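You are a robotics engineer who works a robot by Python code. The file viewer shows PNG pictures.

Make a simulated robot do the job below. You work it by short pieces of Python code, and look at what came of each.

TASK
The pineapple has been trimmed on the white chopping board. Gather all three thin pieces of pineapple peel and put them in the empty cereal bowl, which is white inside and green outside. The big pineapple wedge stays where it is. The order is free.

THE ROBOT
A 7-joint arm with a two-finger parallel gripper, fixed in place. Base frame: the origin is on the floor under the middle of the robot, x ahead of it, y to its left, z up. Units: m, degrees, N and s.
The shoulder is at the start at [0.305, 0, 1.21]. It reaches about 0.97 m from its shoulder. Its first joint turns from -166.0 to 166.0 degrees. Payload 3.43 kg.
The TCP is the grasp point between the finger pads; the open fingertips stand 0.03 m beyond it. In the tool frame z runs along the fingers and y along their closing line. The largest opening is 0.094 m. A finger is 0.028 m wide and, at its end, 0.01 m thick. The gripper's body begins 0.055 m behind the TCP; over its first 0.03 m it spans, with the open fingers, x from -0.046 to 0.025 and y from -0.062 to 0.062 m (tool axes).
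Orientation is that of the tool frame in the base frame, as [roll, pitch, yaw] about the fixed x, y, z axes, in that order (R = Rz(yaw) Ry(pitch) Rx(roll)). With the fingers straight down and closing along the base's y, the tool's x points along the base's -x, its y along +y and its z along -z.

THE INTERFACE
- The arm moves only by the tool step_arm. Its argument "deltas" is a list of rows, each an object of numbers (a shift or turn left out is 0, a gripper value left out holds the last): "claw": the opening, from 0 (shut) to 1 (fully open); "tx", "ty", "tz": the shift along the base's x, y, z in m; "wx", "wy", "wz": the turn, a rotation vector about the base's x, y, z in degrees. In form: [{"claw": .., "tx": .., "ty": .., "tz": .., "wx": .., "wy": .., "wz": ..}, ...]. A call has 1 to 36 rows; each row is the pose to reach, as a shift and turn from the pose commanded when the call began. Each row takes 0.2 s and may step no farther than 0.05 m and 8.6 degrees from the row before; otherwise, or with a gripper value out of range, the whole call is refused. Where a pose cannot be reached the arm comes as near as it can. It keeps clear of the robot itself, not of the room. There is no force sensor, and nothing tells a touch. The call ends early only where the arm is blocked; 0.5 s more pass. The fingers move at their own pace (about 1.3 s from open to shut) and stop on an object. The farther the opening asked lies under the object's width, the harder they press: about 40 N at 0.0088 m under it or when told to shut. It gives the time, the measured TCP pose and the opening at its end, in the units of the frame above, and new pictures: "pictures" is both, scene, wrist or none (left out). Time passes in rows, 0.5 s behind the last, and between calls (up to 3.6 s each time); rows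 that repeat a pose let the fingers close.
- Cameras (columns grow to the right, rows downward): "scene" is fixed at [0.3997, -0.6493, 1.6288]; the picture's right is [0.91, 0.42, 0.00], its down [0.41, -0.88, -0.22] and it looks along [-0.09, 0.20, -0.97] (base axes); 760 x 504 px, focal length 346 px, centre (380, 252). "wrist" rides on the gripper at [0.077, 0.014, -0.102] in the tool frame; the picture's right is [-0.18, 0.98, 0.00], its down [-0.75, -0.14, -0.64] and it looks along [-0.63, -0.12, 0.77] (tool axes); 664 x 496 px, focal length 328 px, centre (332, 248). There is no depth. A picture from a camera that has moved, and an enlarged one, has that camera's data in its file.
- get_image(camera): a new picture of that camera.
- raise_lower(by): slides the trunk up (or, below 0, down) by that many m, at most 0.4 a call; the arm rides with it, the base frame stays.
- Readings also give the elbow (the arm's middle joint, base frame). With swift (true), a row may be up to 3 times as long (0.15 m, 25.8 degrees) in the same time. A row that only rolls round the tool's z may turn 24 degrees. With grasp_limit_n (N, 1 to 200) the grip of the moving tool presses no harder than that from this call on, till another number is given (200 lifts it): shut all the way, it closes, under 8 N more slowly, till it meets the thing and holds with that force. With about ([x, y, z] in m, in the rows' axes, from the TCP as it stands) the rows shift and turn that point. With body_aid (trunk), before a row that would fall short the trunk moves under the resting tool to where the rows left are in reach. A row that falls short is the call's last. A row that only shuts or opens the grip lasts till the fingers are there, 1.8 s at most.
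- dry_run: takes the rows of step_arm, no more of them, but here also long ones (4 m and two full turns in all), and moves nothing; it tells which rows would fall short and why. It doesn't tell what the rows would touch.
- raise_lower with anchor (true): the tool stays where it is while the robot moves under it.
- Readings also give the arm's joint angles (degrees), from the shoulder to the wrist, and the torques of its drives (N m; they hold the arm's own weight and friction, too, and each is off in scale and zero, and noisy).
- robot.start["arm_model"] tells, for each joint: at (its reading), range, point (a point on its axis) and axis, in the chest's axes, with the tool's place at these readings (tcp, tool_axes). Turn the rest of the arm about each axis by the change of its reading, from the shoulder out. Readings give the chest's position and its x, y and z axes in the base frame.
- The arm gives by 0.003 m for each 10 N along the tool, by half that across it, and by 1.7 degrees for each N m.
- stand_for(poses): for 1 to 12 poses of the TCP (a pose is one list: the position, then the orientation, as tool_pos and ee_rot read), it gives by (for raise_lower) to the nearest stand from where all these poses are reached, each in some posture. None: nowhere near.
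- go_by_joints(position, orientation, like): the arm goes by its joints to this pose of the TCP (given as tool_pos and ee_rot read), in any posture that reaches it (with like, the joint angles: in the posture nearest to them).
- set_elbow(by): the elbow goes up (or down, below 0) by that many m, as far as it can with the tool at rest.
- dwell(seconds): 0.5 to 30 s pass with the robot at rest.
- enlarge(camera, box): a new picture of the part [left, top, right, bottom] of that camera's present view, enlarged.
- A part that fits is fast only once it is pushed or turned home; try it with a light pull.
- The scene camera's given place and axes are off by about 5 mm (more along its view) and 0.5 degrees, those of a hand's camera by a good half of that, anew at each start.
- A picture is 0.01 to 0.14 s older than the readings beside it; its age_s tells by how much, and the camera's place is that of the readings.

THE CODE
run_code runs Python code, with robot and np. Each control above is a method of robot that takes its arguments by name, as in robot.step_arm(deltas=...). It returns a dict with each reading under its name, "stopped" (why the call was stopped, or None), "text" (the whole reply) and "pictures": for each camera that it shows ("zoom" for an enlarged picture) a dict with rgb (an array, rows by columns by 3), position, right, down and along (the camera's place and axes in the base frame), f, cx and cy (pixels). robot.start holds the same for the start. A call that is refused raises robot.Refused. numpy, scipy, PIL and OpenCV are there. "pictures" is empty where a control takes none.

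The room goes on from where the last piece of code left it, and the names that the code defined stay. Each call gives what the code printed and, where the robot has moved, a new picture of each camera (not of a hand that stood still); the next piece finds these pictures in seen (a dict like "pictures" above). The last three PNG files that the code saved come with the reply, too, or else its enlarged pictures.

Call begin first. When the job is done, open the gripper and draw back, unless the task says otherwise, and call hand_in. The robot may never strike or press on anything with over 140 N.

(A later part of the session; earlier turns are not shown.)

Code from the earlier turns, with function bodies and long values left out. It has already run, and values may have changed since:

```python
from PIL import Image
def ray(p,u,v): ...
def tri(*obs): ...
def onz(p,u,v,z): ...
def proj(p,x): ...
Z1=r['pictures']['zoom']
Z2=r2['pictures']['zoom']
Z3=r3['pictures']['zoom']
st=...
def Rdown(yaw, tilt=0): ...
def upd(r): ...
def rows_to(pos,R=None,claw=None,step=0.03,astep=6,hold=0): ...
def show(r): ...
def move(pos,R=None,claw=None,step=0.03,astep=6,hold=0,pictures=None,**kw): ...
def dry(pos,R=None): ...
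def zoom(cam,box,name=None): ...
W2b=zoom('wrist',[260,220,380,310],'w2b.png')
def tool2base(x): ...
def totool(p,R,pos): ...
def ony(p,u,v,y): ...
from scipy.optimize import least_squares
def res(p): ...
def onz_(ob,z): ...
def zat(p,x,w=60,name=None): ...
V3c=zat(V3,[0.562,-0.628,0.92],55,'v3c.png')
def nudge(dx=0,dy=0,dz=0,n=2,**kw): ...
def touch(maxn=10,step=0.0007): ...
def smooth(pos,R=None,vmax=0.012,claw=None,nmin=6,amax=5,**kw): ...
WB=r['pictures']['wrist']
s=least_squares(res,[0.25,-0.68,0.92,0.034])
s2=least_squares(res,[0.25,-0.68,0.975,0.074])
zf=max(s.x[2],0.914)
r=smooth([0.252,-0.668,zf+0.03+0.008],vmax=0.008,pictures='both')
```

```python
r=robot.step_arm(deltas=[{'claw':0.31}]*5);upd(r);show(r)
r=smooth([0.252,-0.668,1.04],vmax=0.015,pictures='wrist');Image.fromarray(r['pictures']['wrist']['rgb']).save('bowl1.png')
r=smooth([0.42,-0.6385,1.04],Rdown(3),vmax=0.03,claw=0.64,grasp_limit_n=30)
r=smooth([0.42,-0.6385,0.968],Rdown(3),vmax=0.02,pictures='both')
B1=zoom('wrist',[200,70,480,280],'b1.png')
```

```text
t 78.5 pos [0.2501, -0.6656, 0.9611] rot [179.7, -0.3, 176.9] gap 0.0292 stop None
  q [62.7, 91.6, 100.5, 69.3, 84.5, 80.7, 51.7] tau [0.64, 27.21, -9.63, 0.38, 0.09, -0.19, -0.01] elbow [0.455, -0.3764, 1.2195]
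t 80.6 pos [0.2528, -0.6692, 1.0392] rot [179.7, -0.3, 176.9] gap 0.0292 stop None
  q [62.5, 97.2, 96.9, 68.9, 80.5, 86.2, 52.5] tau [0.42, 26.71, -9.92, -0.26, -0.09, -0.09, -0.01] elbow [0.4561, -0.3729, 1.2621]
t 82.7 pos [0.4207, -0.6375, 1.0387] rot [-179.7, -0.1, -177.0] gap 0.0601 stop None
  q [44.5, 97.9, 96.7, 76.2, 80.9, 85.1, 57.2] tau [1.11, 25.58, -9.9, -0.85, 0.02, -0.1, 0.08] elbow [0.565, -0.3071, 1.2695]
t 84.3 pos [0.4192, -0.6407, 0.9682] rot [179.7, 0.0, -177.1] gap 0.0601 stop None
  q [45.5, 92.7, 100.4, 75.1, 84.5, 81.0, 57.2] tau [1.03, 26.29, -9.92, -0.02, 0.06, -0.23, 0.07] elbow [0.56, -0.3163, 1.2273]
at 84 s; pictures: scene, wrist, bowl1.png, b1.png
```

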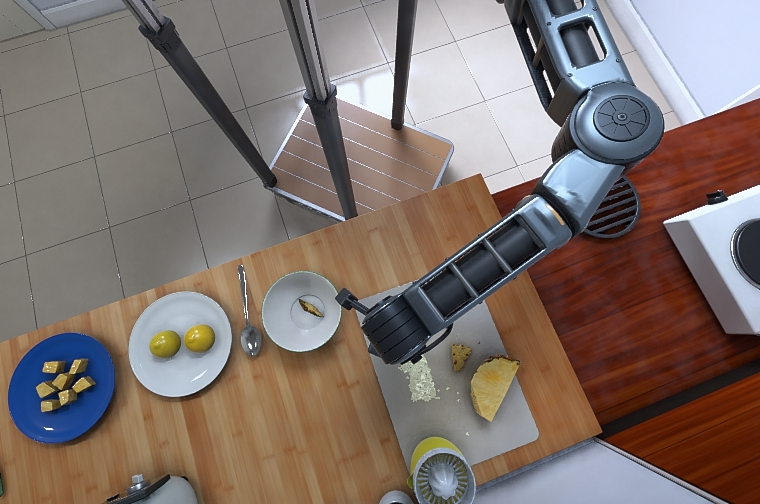

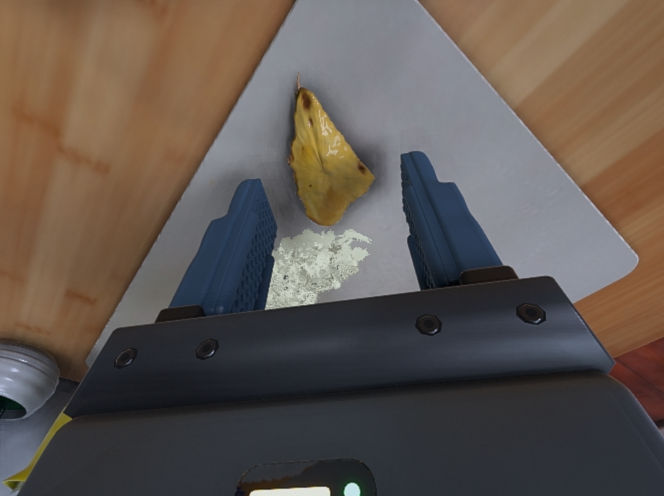

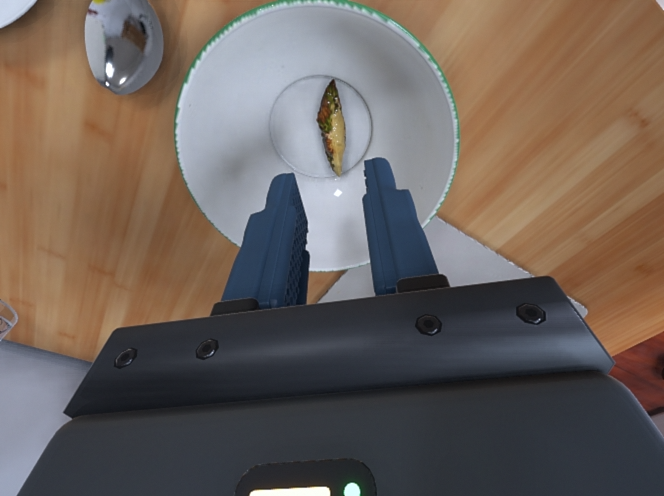

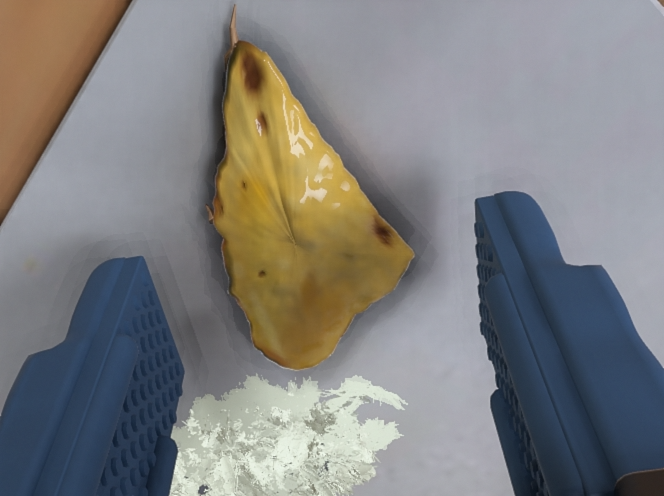

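```python
for uv,z in [((413,256),0.918),((215,222),0.92),((229,290),0.921),((254,345),0.921),((300,369),0.922),((238,41),0.917)]:
    X=onz(B1,*uv,z);print(X,st['R'].inv().apply(X-st['pos']).round(4))
r=smooth([0.4205,-0.6385,0.948],Rdown(3),vmax=0.006)
touch()
B2=zoom('wrist',[200,70,480,280],'b2.png')
```

```text
[ 0.4241 -0.6179  0.918 ] [-0.006   0.0223  0.0503]
[ 0.4095 -0.6584  0.92  ] [ 0.0106 -0.0174  0.0481]
[ 0.4252 -0.6586  0.921 ] [-0.0051 -0.0184  0.0471]
[ 0.4402 -0.6558  0.921 ] [-0.0202 -0.0164  0.0471]
[ 0.4478 -0.6462  0.922 ] [-0.0283 -0.0072  0.0462]
[ 0.3767 -0.6472  0.917 ] [ 0.0428 -0.0046  0.0512]
t 85.8 pos [0.4199, -0.6379, 0.9474] rot [-179.9, 0.1, -177.1] gap 0.0601 stop None
  q [45.2, 91.3, 101.5, 75.5, 86.1, 79.2, 56.8] tau [0.43, 26.06, -9.86, 0.11, 0.24, -0.27, 0.05] elbow [0.5608, -0.3128, 1.2191]
0.9467 [0.4208, -0.6373, 0.9472] [-179.9, 0.1, -177.1] [1.04, 26.0, -9.95, 0.29, 0.12, -0.21, -0.03]
0.946 [0.4195, -0.6367, 0.9466] [-179.9, 0.1, -177.1] [0.85, 25.76, -9.52, -0.15, 0.04, -0.1, 0.06]
0.9453 [0.4213, -0.6375, 0.9449] [-179.9, 0.1, -177.1] [0.33, 26.1, -10.18, 0.35, 0.18, -0.29, -0.01]
0.9446 [0.4194, -0.6388, 0.9445] [-179.9, 0.1, -177.1] [0.49, 26.26, -9.7, -0.28, 0.06, -0.08, 0.06]
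0.9439 [0.4193, -0.6369, 0.9439] [-179.9, 0.1, -177.1] [0.41, 26.31, -9.97, -0.03, 0.12, -0.18, 0.02]
0.9432 [0.4193, -0.6369, 0.944] [-179.9, 0.1, -177.1] [1.08, 25.68, -9.96, -0.02, 0.08, -0.14, 0.03]
at 90 s; pictures: scene, wrist, b2.png
```

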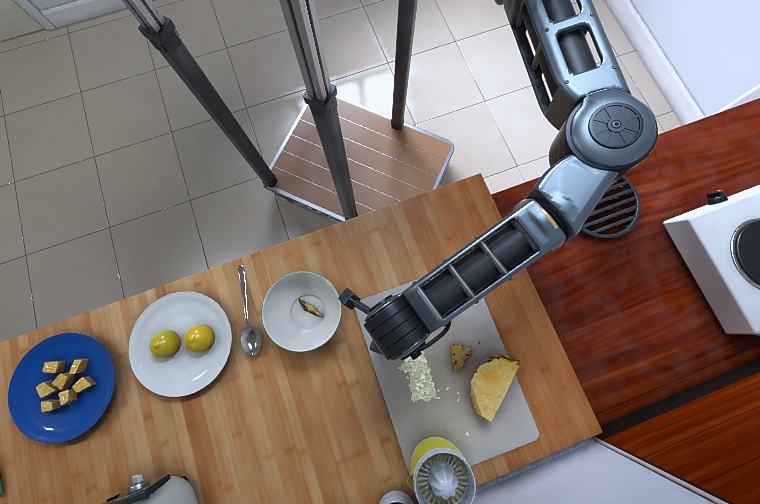

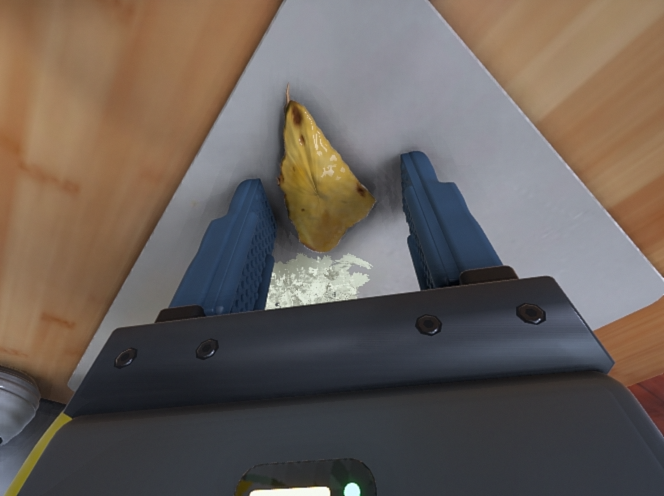

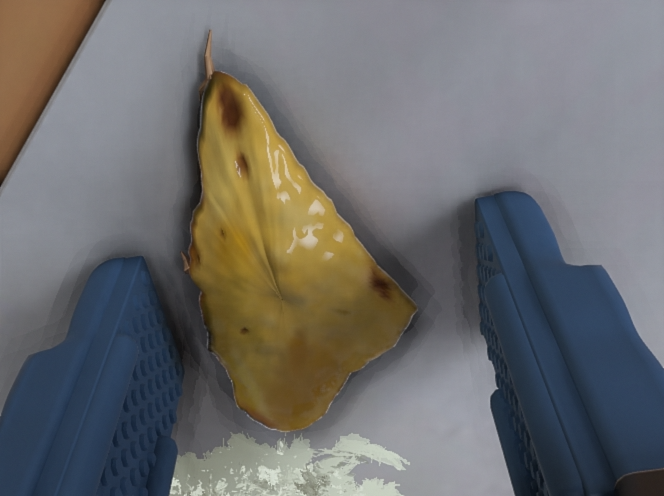

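```python
for i in range(3):
    r=nudge(dz=-0.0005);show(r)
    if r['joint torques'][1]<25.2: break
r=robot.step_arm(deltas=[{'claw':0.0}]*6,grasp_limit_n=6);upd(r);show(r)
r=robot.dwell(seconds=1.5);upd(r);show(r)
B3=zoom('wrist',[200,70,480,280],'b3.png')
r=robot.step_arm(deltas=[{'tz':0.002*i} for i in range(1,7)]);upd(r);show(r)
B4=zoom('wrist',[200,70,480,280],'b4.png')
for i in range(2):
    r=robot.dwell(seconds=2);print(r['finger_gap'])
B5=zoom('wrist',[200,70,480,280],'b5.png')
```

```text
t 90.5 pos [0.4195, -0.6369, 0.9435] rot [-179.9, 0.1, -177.1] gap 0.0601 stop None
  q [45.2, 91.0, 101.7, 75.5, 86.3, 79.0, 56.8] tau [-0.13, 25.28, -9.76, 0.28, 0.13, -0.05, 0.14] elbow [0.56, -0.3141, 1.2194]
t 90.9 pos [0.4195, -0.637, 0.9434] rot [180.0, 0.1, -177.1] gap 0.0604 stop None
  q [45.3, 91.0, 101.6, 75.3, 86.2, 79.1, 56.9] tau [1.48, 24.69, -9.24, 0.31, -0.04, -0.43, 0.02] elbow [0.5577, -0.3114, 1.2161]
t 94.9 pos [0.4198, -0.6388, 0.9431] rot [180.0, -0.1, -176.7] gap 0.0387 stop None
  q [45.3, 91.0, 101.6, 75.1, 86.1, 79.0, 56.8] tau [1.33, 24.78, -8.87, 0.08, -0.07, -0.33, 0.14] elbow [0.5577, -0.3114, 1.2161]
t 96.4 pos [0.4197, -0.6388, 0.9431] rot [180.0, -0.1, -176.7] gap 0.0387 stop None
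  q [45.3, 91.0, 101.6, 75.1, 86.1, 79.0, 56.8] tau [0.98, 24.7, -9.14, 0.34, -0.06, -0.33, 0.1] elbow [0.5577, -0.3114, 1.2161]
t 98.0 pos [0.42, -0.6378, 0.9554] rot [179.9, -0.1, -176.7] gap 0.0386 stop None
  q [45.1, 91.8, 101.0, 75.6, 85.4, 79.8, 56.7] tau [-0.04, 26.3, -10.27, 0.1, -0.14, -0.1, 0.01] elbow [0.5623, -0.3132, 1.2234]
0.0386
0.0386
at 102 s; pictures: scene, wrist, b3.png, b4.png, b5.png
```

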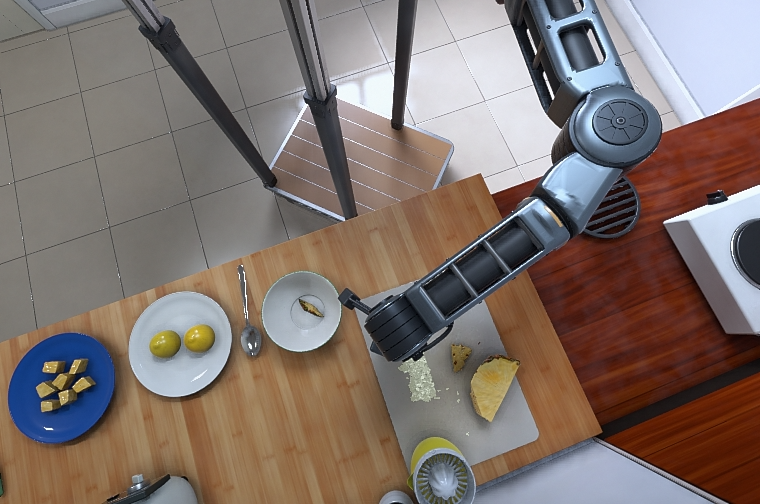

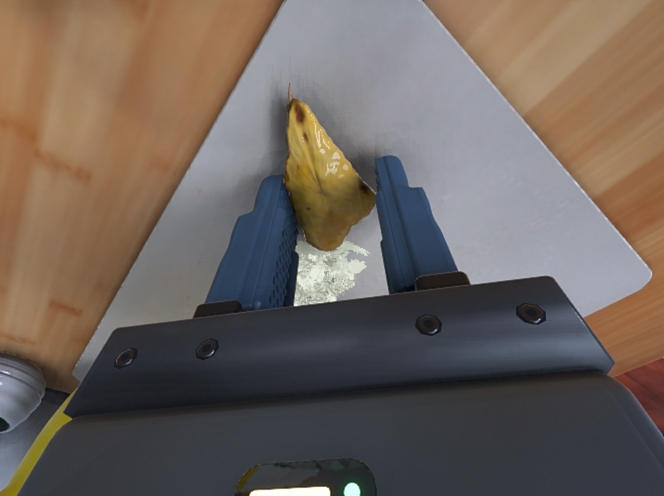

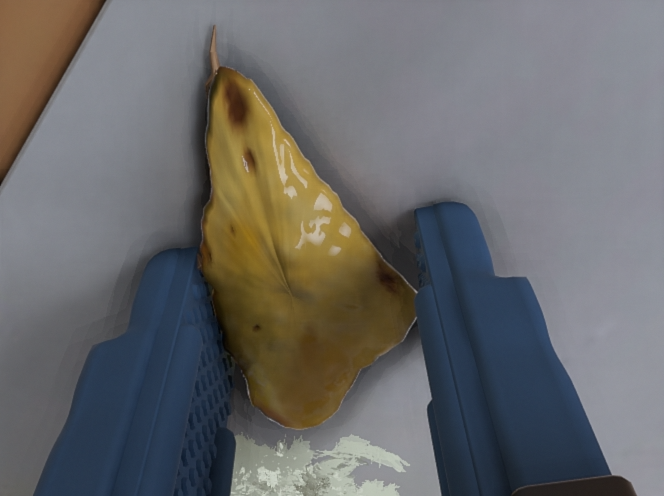

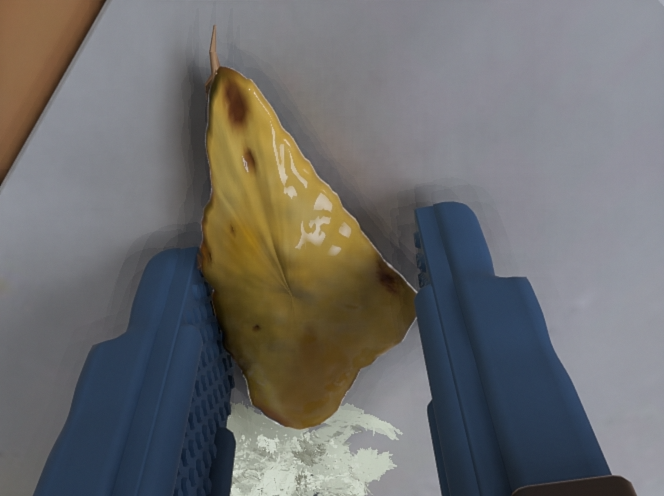

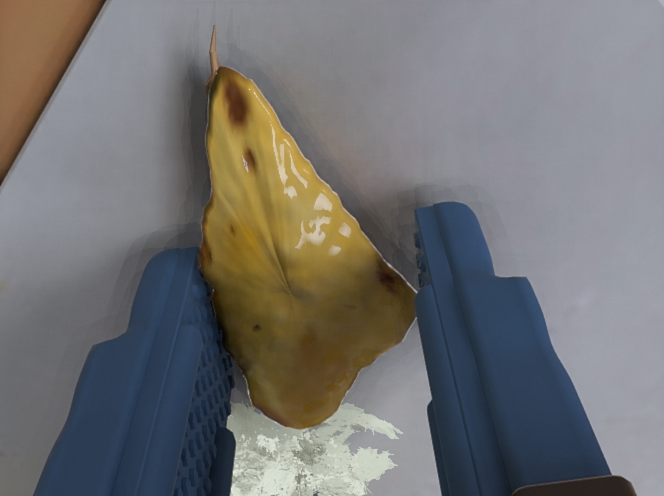

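```python
r=smooth([0.42,-0.638,1.034],vmax=0.008)
if r['finger_gap']>0.03:
    r=smooth([0.259,-0.677,1.032],vmax=0.012)
if r['finger_gap']>0.03:
    r=smooth([0.259,-0.677,0.968],vmax=0.008,pictures='both')
```

```text
t 105.4 pos [0.4202, -0.6373, 1.035] rot [179.9, -0.1, -176.7] gap 0.0386 stop None
  q [44.5, 97.5, 97.0, 76.1, 80.9, 85.1, 57.1] tau [0.5, 25.86, -9.62, -0.09, 0.02, -0.15, 0.05] elbow [0.5648, -0.3069, 1.2654]
t 110.1 pos [0.2592, -0.6763, 1.03] rot [-179.7, 0.1, -176.7] gap 0.0386 stop None
  q [62.8, 96.6, 97.6, 67.2, 81.2, 85.5, 47.5] tau [0.51, 27.73, -9.49, -0.84, 0.14, -0.18, 0.02] elbow [0.4548, -0.3747, 1.2575]
t 113.0 pos [0.2594, -0.6775, 0.9681] rot [-179.7, 0.1, -176.7] gap 0.0386 stop None
  q [63.3, 92.1, 100.3, 66.6, 84.3, 81.2, 47.4] tau [0.01, 27.16, -9.44, -0.29, 0.1, -0.21, 0.14] elbow [0.4512, -0.3783, 1.2228]
at 113 s; pictures: scene, wrist
```

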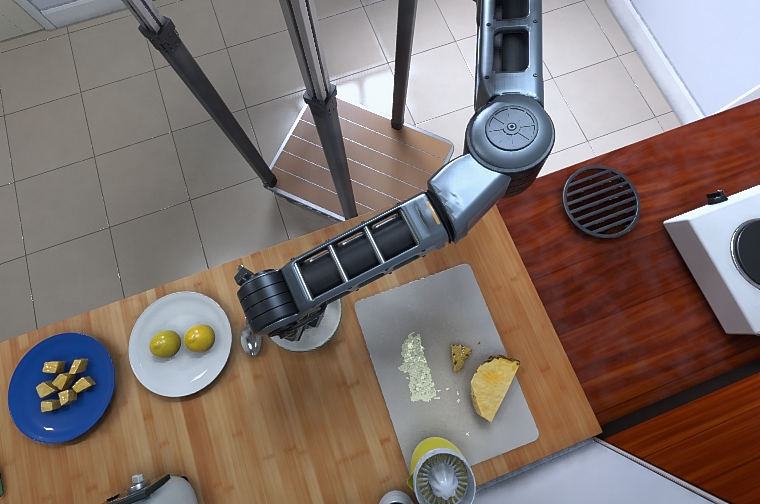

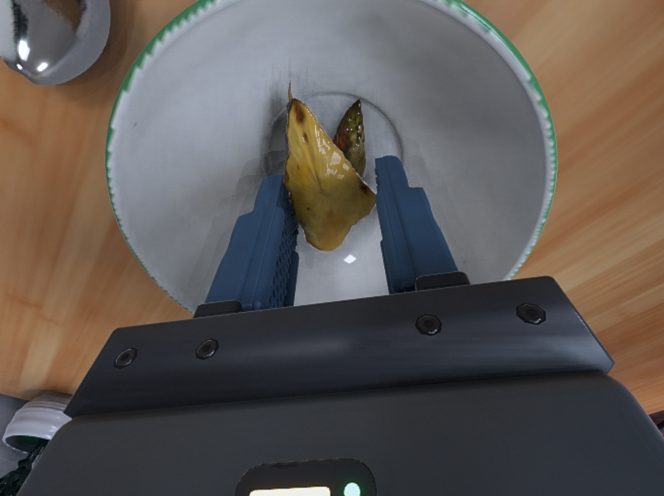

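```python
r=robot.step_arm(deltas=[{'claw':0.53}]*5);upd(r);show(r)
r=smooth([0.259,-0.677,1.045],vmax=0.012,pictures='wrist');Image.fromarray(r['pictures']['wrist']['rgb']).save('bowl2.png')
print('juicer',onz(Z1,345,410,0.95),onz(Z1,345,410,1.0),onz(Z1,360,433,1.03),onz(Z1,360,433,1.08))
r=smooth([0.555,-0.632,1.045],Rdown(8),vmax=0.03,claw=0.75,grasp_limit_n=30)
r=smooth([0.559,-0.633,1.0],Rdown(8),vmax=0.015,pictures='both')
C1=zoom('wrist',[200,60,480,270],'c1.png')
```

```text
t 114.6 pos [0.2595, -0.6778, 0.9691] rot [-179.8, 0.0, -176.7] gap 0.0496 stop None
  q [63.5, 92.0, 100.2, 66.3, 84.2, 81.3, 47.6] tau [1.32, 26.88, -9.54, -0.67, 0.1, -0.13, 0.0] elbow [0.4485, -0.3777, 1.2261]
t 116.9 pos [0.2597, -0.6774, 1.0448] rot [-179.8, 0.1, -176.7] gap 0.0496 stop None
  q [62.9, 97.6, 96.9, 66.8, 80.5, 86.5, 47.8] tau [0.6, 27.42, -9.75, -0.34, 0.02, -0.24, 0.0] elbow [0.4554, -0.373, 1.2652]
juicer [ 0.5656 -0.7772  0.95  ] [ 0.5534 -0.7678  1.    ] [ 0.5617 -0.7715  1.03  ] [ 0.5482 -0.7613  1.08  ]
t 120.6 pos [0.5532, -0.6309, 1.0452] rot [-179.8, -0.1, -172.3] gap 0.0704 stop None
  q [37.2, 97.4, 96.4, 67.3, 80.7, 86.7, 68.6] tau [0.82, 26.66, -9.04, -0.16, 0.13, -0.18, 0.06] elbow [0.5999, -0.274, 1.2621]
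t 122.3 pos [0.5585, -0.6342, 0.9991] rot [179.8, 0.0, -171.9] gap 0.0704 stop None
  q [38.1, 94.1, 98.6, 65.4, 82.8, 84.1, 69.1] tau [1.06, 27.02, -9.08, -0.4, 0.05, -0.17, 0.11] elbow [0.5976, -0.2777, 1.2392]
at 122 s; pictures: scene, wrist, bowl2.png, c1.png
```

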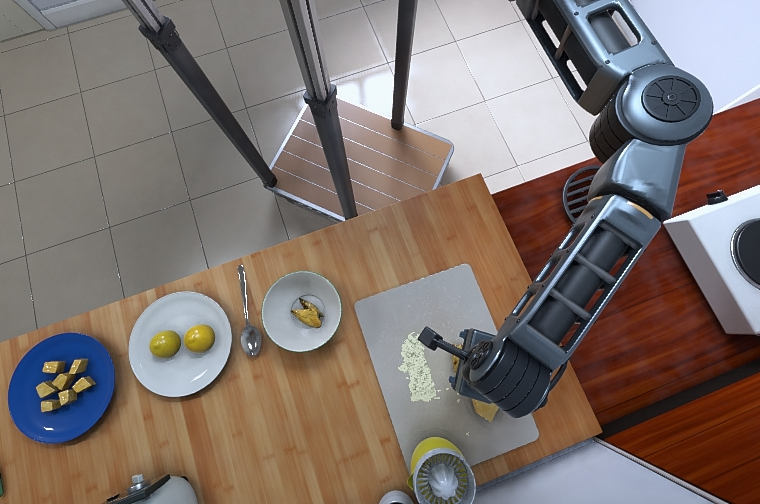

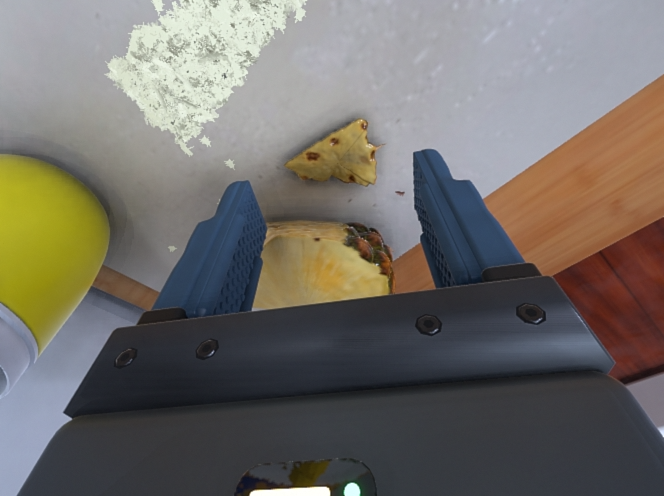

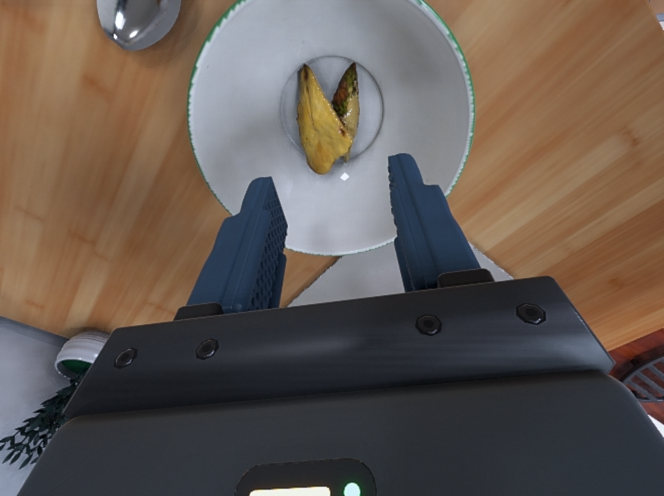

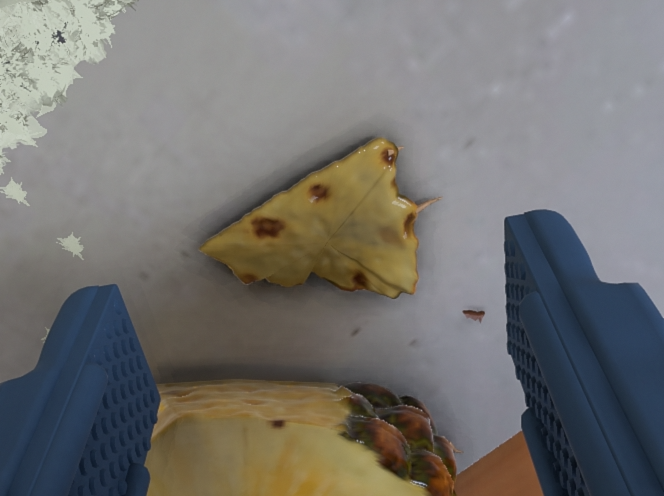

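```python
def tt(X): return st['R'].inv().apply(X-st['pos']).round(4)
for n,uv,z in [('P3',(200,250),0.919),('P1',(396,148),0.919),('mid',(417,208),0.919),('mid2',(418,243),0.919),('P2',(415,292),0.919),('thorn',(439,197),0.919),('crumb',(474,315),0.9146),('wfoot',(240,380),0.9146),('wfoot',(160,385),0.9146),('wfoot',(360,383),0.9146)]:
    X=onz(C1,*uv,z);print(n,X,tt(X))
print('wedge spot',tri((Z1,441,266),(C1,278,424)),tri((Z2,667,462),(C1,278,424)))
print('P3',tri((Z2,555,466),(W2b,136,330),(C1,200,250),(V3c,380,353)))
print('P2',tri((Z2,642,349),(W2b,496,349),(C1,415,292),(V3c,518,138)))
zz=float(tri((Z2,667,462),(C1,278,424))[0][2])
for uv in [(180,420),(152,440),(278,420),(340,428)]:
    X=onz(C1,*uv,zz);print(X,tt(X))
```

```text
P3 [ 0.5667 -0.6624  0.919 ] [-0.0041 -0.0294  0.08  ]
P1 [ 0.5433 -0.6132  0.919 ] [0.0121 0.0227 0.0802]
mid [ 0.5581 -0.6076  0.919 ] [-0.0034  0.0261  0.0802]
mid2 [ 0.5673 -0.607   0.919 ] [-0.0125  0.0254  0.0802]
P2 [ 0.5813 -0.6072  0.919 ] [-0.0264  0.0232  0.0802]
thorn [ 0.5555 -0.6024  0.919 ] [-0.0015  0.0316  0.0802]
crumb [ 0.5916 -0.59    0.9146] [-0.039   0.0388  0.0846]
wfoot [ 0.6105 -0.657   0.9146] [-0.0483 -0.0302  0.0844]
wfoot [ 0.6112 -0.6809  0.9146] [-0.0456 -0.054   0.0843]
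wfoot [ 0.6133 -0.6217  0.9146] [-0.056   0.0044  0.0845]
wedge spot (array([ 0.5936, -0.6414,  0.958 ]), [0.0018, 0.0018]) (array([ 0.5919, -0.6419,  0.9599]), [0.0011, 0.0011])
P3 (array([ 0.5667, -0.6615,  0.92  ]), [0.0024, 0.0012, 0.0008, 0.0022])
P2 (array([ 0.5824, -0.6066,  0.9194]), [0.0031, 0.001, 0.0013, 0.0037])
[ 0.5894 -0.6657  0.9599] [-0.0262 -0.0357  0.0391]
[ 0.5951 -0.6733  0.9599] [-0.0307 -0.044   0.039 ]
[ 0.5905 -0.6429  0.9599] [-0.0305 -0.0133  0.0392]
[ 0.5935 -0.6286  0.9599] [-0.0354  0.0005  0.0392]
at 122 s; pictures: none, as the robot has not moved
```

```python
r=smooth([0.5595,-0.6355,0.968],Rdown(8),vmax=0.008,pictures='both')
C2=zoom('wrist',[180,80,500,320],'c2.png')
zs=robot.enlarge(camera='scene',box=[420,310,560,440])['pictures']['zoom'];Image.fromarray(zs['rgb']).save('s2.png')
```

```text
t 124.2 pos [0.5611, -0.6364, 0.9683] rot [179.8, 0.0, -171.9] gap 0.0704 stop None
  q [38.5, 91.8, 99.9, 64.4, 84.2, 82.1, 69.6] tau [0.8, 27.05, -9.14, -0.6, 0.04, -0.2, 0.08] elbow [0.5989, -0.2786, 1.2216]
at 124 s; pictures: scene, wrist, c2.png, s2.png
```

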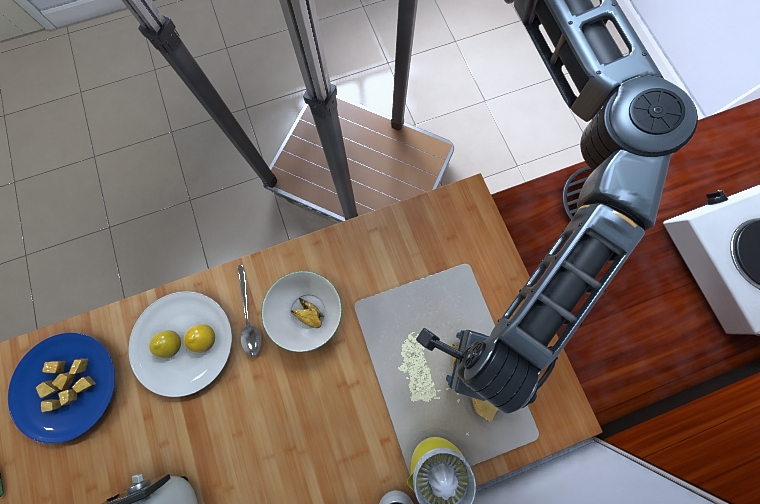

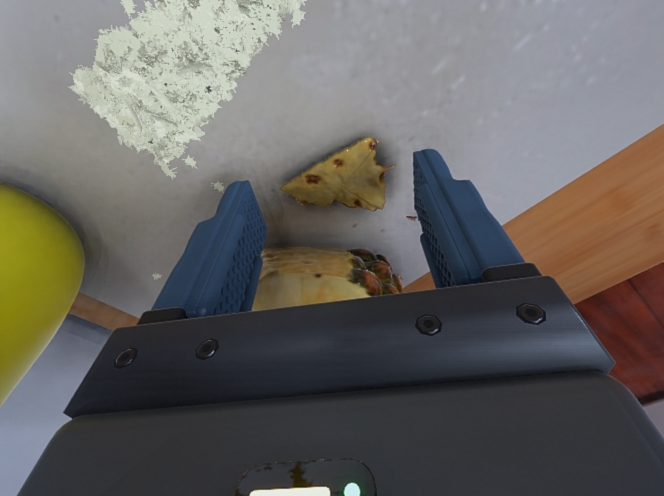

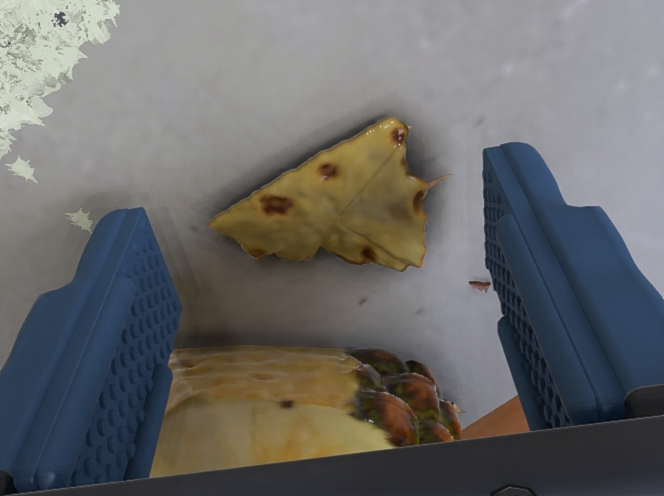

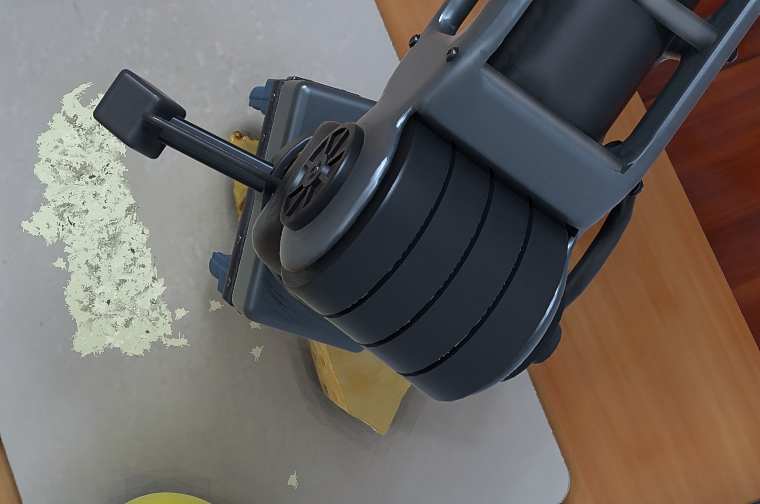

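```python
r=smooth([0.5595,-0.6355,0.9475],Rdown(8),vmax=0.006)
base=np.mean([robot.dwell(seconds=0.5)['joint torques'][1] for _ in range(3)]);print(base)
for i in range(10):
    r=nudge(dz=-0.0006);print(r['tool_pos'],r['ee_rot'],r['joint torques'])
    if r['joint torques'][1]<base-1.2: break
C3=zoom('wrist',[180,80,500,320],'c3.png')
```

```text
t 125.7 pos [0.5589, -0.635, 0.9491] rot [-179.9, 0.3, -171.9] gap 0.0704 stop None
  q [38.2, 90.3, 100.8, 65.0, 85.4, 80.3, 69.0] tau [0.87, 27.22, -9.53, -0.08, -0.07, -0.17, -0.02] elbow [0.5969, -0.2795, 1.2115]
27.173333333333336
[0.5601, -0.6343, 0.9465] [-179.9, 0.3, -171.9] [0.8, 27.39, -9.19, -0.33, 0.11, -0.16, -0.01]
[0.5592, -0.634, 0.9456] [-179.9, 0.3, -171.9] [0.55, 27.35, -8.99, -0.78, 0.08, -0.19, 0.03]
[0.5593, -0.634, 0.9456] [-179.9, 0.3, -171.9] [1.0, 27.38, -9.08, 0.11, 0.08, -0.19, 0.08]
[0.5601, -0.6349, 0.9446] [-179.9, 0.3, -171.9] [0.72, 27.48, -9.08, 0.39, 0.08, -0.18, 0.02]
[0.5595, -0.6347, 0.9441] [-179.9, 0.3, -171.9] [1.12, 27.53, -8.7, -0.92, 0.14, -0.19, 0.0]
[0.5595, -0.6347, 0.9441] [-179.9, 0.3, -171.9] [0.48, 27.45, -9.6, 0.36, 0.06, -0.11, 0.06]
[0.5593, -0.635, 0.9436] [-179.9, 0.3, -171.9] [2.0, 26.37, -8.91, 0.42, -0.07, -0.27, 0.01]
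[0.5593, -0.635, 0.9436] [-179.9, 0.3, -171.9] [1.22, 26.88, -9.06, 0.48, -0.06, -0.27, 0.1]
[0.5593, -0.6346, 0.9436] [-179.9, 0.2, -171.9] [0.07, 25.7, -8.27, 0.48, -0.1, 0.09, 0.05]
at 132 s; pictures: scene, wrist, c3.png
```

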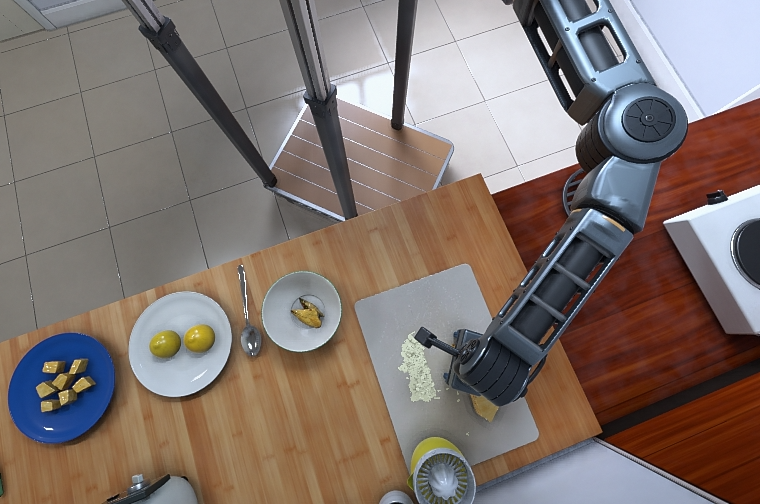

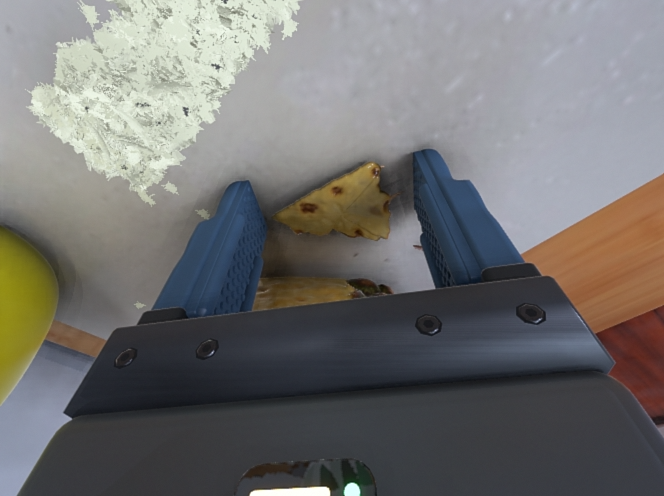

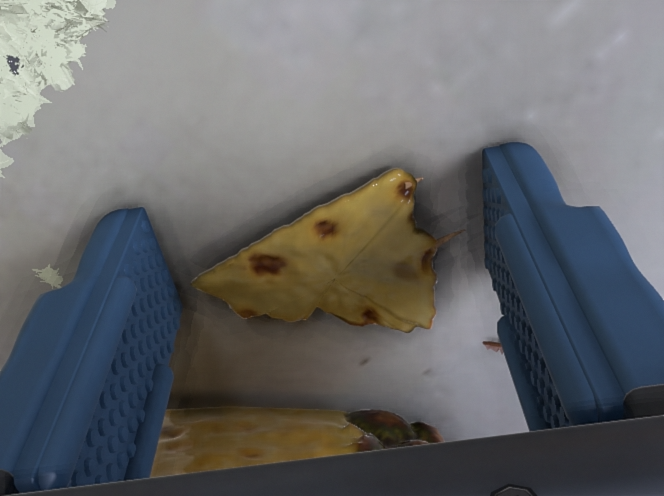

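```python
r=nudge(dz=0.0004)
r=robot.step_arm(deltas=[{'claw':0.0}]*6,grasp_limit_n=6);upd(r);show(r)
r=robot.dwell(seconds=1.5);upd(r);show(r)
C4=zoom('wrist',[180,80,500,320],'c4.png')
r=robot.step_arm(deltas=[{'tz':0.002*i} for i in range(1,7)]);upd(r);show(r)
C5=zoom('wrist',[180,80,500,320],'c5.png')
for i in range(2):
    r=robot.dwell(seconds=2);print(r['finger_gap'])
C6=zoom('wrist',[180,80,500,320],'c6.png')
```

```text
t 135.4 pos [0.559, -0.6337, 0.9446] rot [-179.9, 0.2, -172.0] gap 0.0529 stop None
  q [38.4, 90.0, 100.9, 64.7, 85.6, 80.0, 69.2] tau [0.9, 25.75, -8.53, -0.03, 0.05, -0.54, -0.03] elbow [0.5971, -0.2777, 1.2079]
t 136.9 pos [0.559, -0.6337, 0.9446] rot [-179.9, 0.2, -172.0] gap 0.0529 stop None
  q [38.4, 89.9, 100.9, 64.7, 85.6, 80.0, 69.2] tau [0.94, 25.28, -8.79, 0.08, -0.04, -0.5, 0.04] elbow [0.5971, -0.2777, 1.2079]
t 138.6 pos [0.559, -0.6358, 0.9549] rot [179.9, -0.1, -172.1] gap 0.0515 stop None
  q [38.5, 90.7, 100.4, 64.6, 84.9, 80.9, 69.4] tau [0.69, 27.07, -9.26, 0.31, 0.16, -0.17, 0.04] elbow [0.5956, -0.2826, 1.2156]
0.0515
0.0515
at 143 s; pictures: scene, wrist, c4.png, c5.png, c6.png
```

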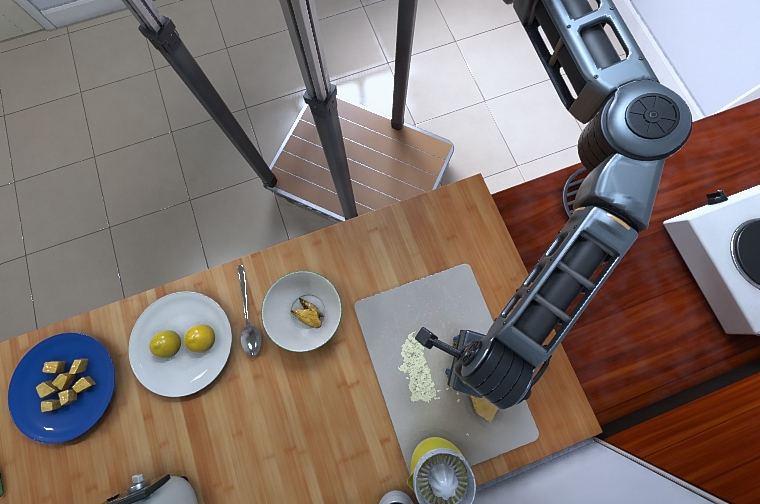

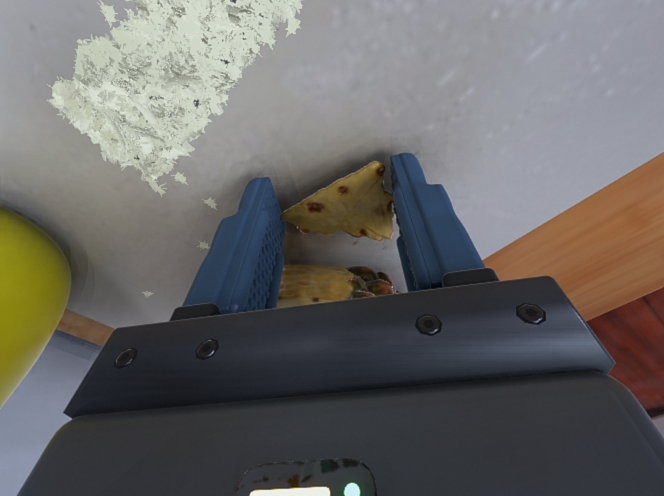

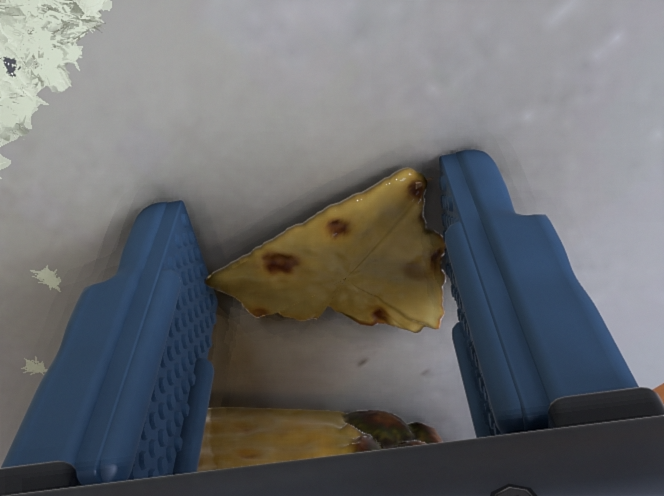

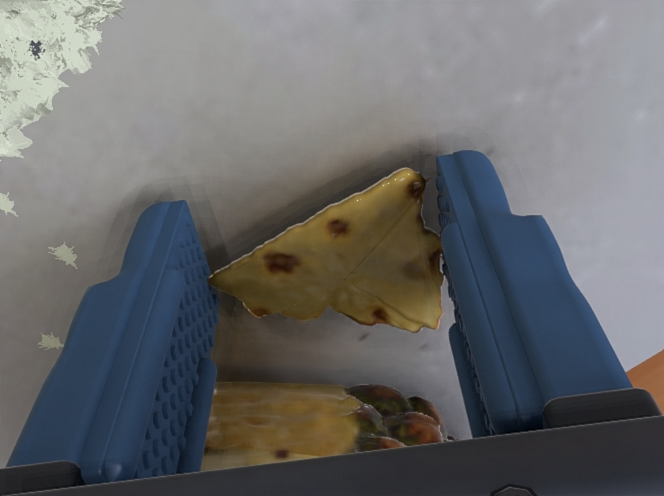

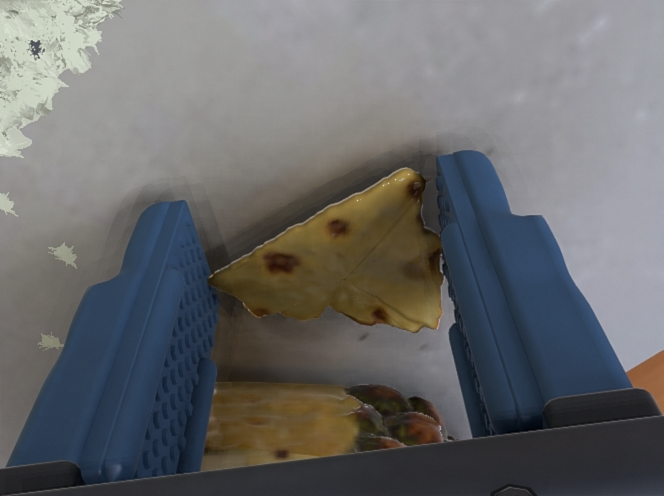

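```python
r=smooth([0.50,-0.62,0.975],vmax=0.008)
if r['finger_gap']>0.045:
    r=smooth([0.42,-0.63,1.034],vmax=0.009)
if r['finger_gap']>0.045:
    r=smooth([0.249,-0.677,1.032],vmax=0.012)
if r['finger_gap']>0.045:
    r=smooth([0.249,-0.677,0.98],vmax=0.008,pictures='both')
```

```text
t 145.5 pos [0.4992, -0.6184, 0.9747] rot [180.0, -0.1, -172.1] gap 0.0515 stop None
  q [37.7, 93.0, 99.7, 75.8, 84.6, 81.3, 59.2] tau [0.81, 26.15, -9.97, -0.68, 0.0, -0.19, -0.01] elbow [0.5986, -0.2771, 1.2312]
t 149.4 pos [0.4219, -0.63, 1.0326] rot [179.9, -0.1, -172.1] gap 0.0515 stop None
  q [43.3, 97.5, 96.6, 78.2, 81.3, 85.1, 51.3] tau [0.63, 25.96, -10.44, -0.72, 0.09, -0.23, 0.13] elbow [0.567, -0.3026, 1.2649]
t 154.7 pos [0.2479, -0.6771, 1.0332] rot [-179.7, 0.1, -172.0] gap 0.0515 stop None
  q [63.9, 96.7, 97.2, 66.9, 81.4, 85.9, 41.9] tau [1.17, 27.81, -9.45, -0.49, 0.09, -0.25, 0.07] elbow [0.4453, -0.3751, 1.2611]
t 157.3 pos [0.2499, -0.677, 0.9811] rot [-179.7, 0.1, -172.0] gap 0.0515 stop None
  q [64.1, 92.8, 99.5, 66.7, 83.9, 82.2, 41.9] tau [0.38, 26.72, -9.01, -0.1, 0.03, -0.13, 0.1] elbow [0.4451, -0.3787, 1.2274]
at 157 s; pictures: scene, wrist
```

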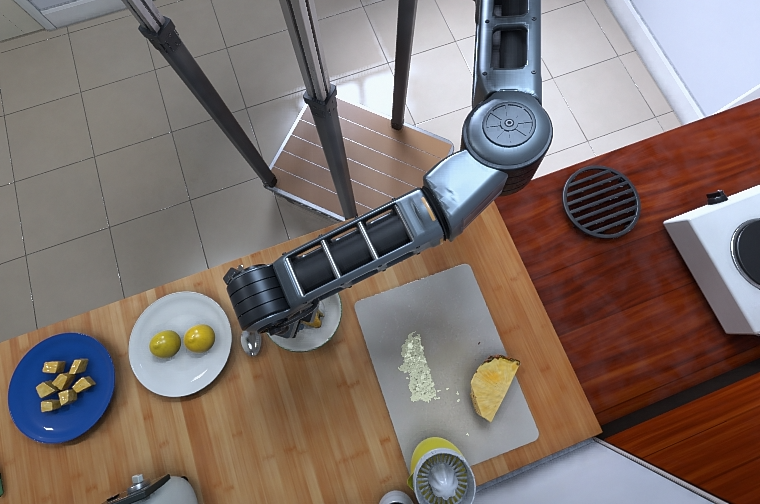

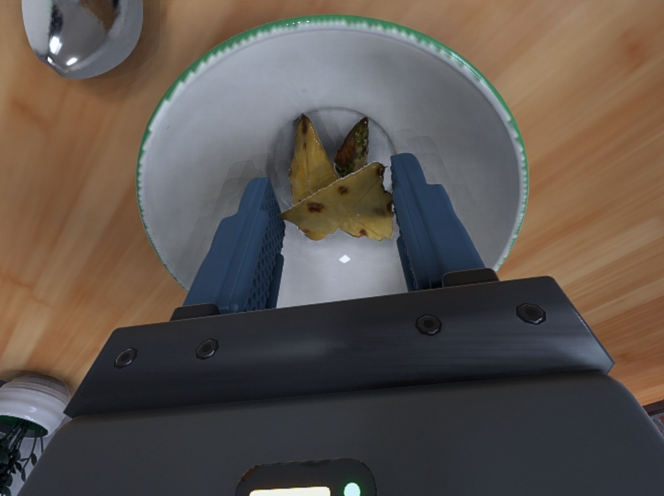

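```python
r=smooth([0.250,-0.677,0.976],vmax=0.004,nmin=3)
r=robot.step_arm(deltas=[{'claw':0.68}]*5);upd(r);show(r)
r=smooth([0.25,-0.677,1.06],vmax=0.012,pictures='both')
zb=zoom('wrist',[180,10,480,235],'bowl3.png')
```

```text
t 158.2 pos [0.2497, -0.6777, 0.9741] rot [-179.7, 0.1, -172.0] gap 0.0515 stop None
  q [64.1, 92.4, 99.8, 66.6, 84.2, 81.9, 41.9] tau [1.12, 27.4, -9.79, -0.49, 0.2, -0.32, 0.04] elbow [0.4477, -0.3797, 1.2261]
t 159.8 pos [0.2496, -0.678, 0.9744] rot [-179.8, 0.1, -172.0] gap 0.0635 stop None
  q [64.1, 92.4, 99.7, 66.5, 84.1, 81.9, 42.1] tau [1.1, 27.37, -9.46, -0.25, 0.13, -0.3, -0.02] elbow [0.4477, -0.3797, 1.2261]
t 162.6 pos [0.2516, -0.676, 1.0607] rot [-179.8, 0.1, -172.0] gap 0.0635 stop None
  q [63.6, 98.6, 95.9, 66.7, 80.0, 87.8, 42.3] tau [1.06, 26.43, -9.12, -0.03, -0.07, -0.22, 0.11] elbow [0.4486, -0.3771, 1.2746]
at 163 s; pictures: scene, wrist, bowl3.png
```

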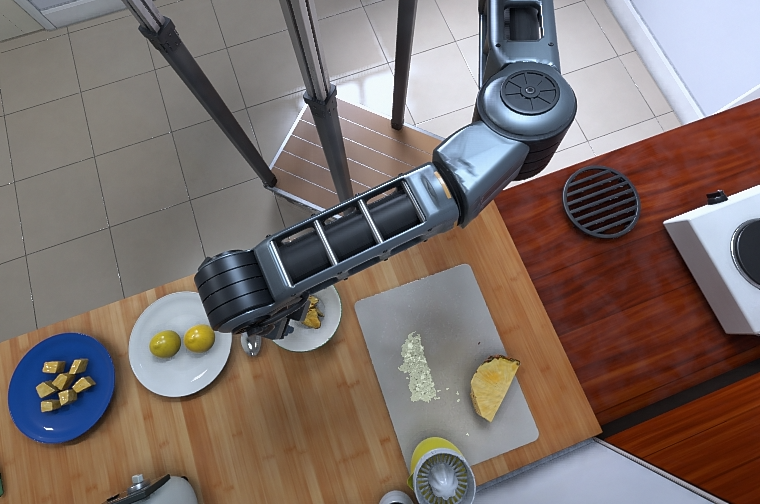

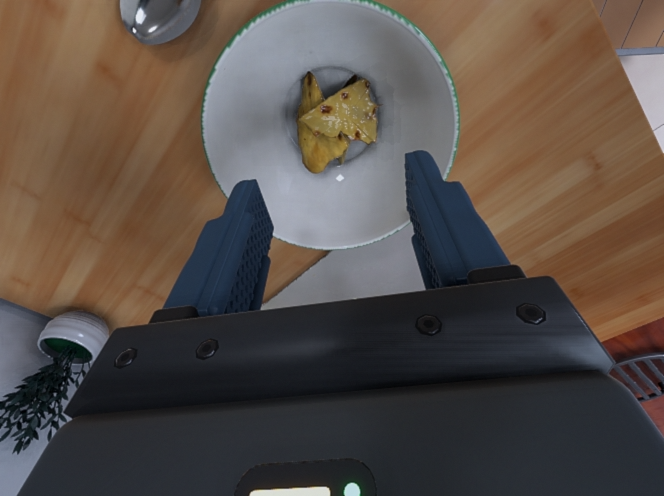

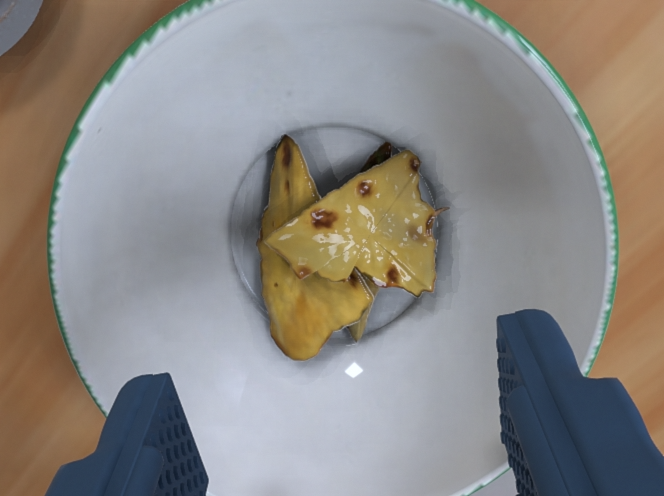

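```python
r=smooth([0.22,-0.52,1.19],Rdown(0),vmax=0.03,claw=1.0,grasp_limit_n=200)
r=robot.dwell(seconds=2);upd(r);show(r)
Sf=robot.get_image(camera='scene')['pictures']['scene']
zf1=robot.enlarge(camera='scene',box=[340,250,560,480])['pictures']['zoom']
zf3=robot.enlarge(camera='scene',box=[230,240,380,370])['pictures']['zoom']
Image.fromarray(np.vstack([np.hstack([Z1['rgb'],zf1['rgb']]),np.hstack([Z3['rgb'],zf3['rgb']])])).save('final.png')
```

```text
t 165.3 pos [0.2201, -0.5205, 1.1919] rot [-179.8, -0.2, -179.8] gap 0.0937 stop None
  q [50.8, 110.8, 83.4, 98.5, 68.7, 92.9, 28.8] tau [0.96, 19.83, -9.86, -2.46, -0.03, -0.14, 0.09] elbow [0.5117, -0.3152, 1.3617]
t 167.3 pos [0.2202, -0.5207, 1.1917] rot [-179.8, -0.2, -179.8] gap 0.0937 stop None
  q [50.9, 110.8, 83.4, 98.4, 68.7, 92.9, 28.8] tau [0.87, 20.35, -10.12, -2.12, 0.17, -0.22, 0.0] elbow [0.5117, -0.3152, 1.3617]
at 167 s; pictures: scene, wrist, final.png
```

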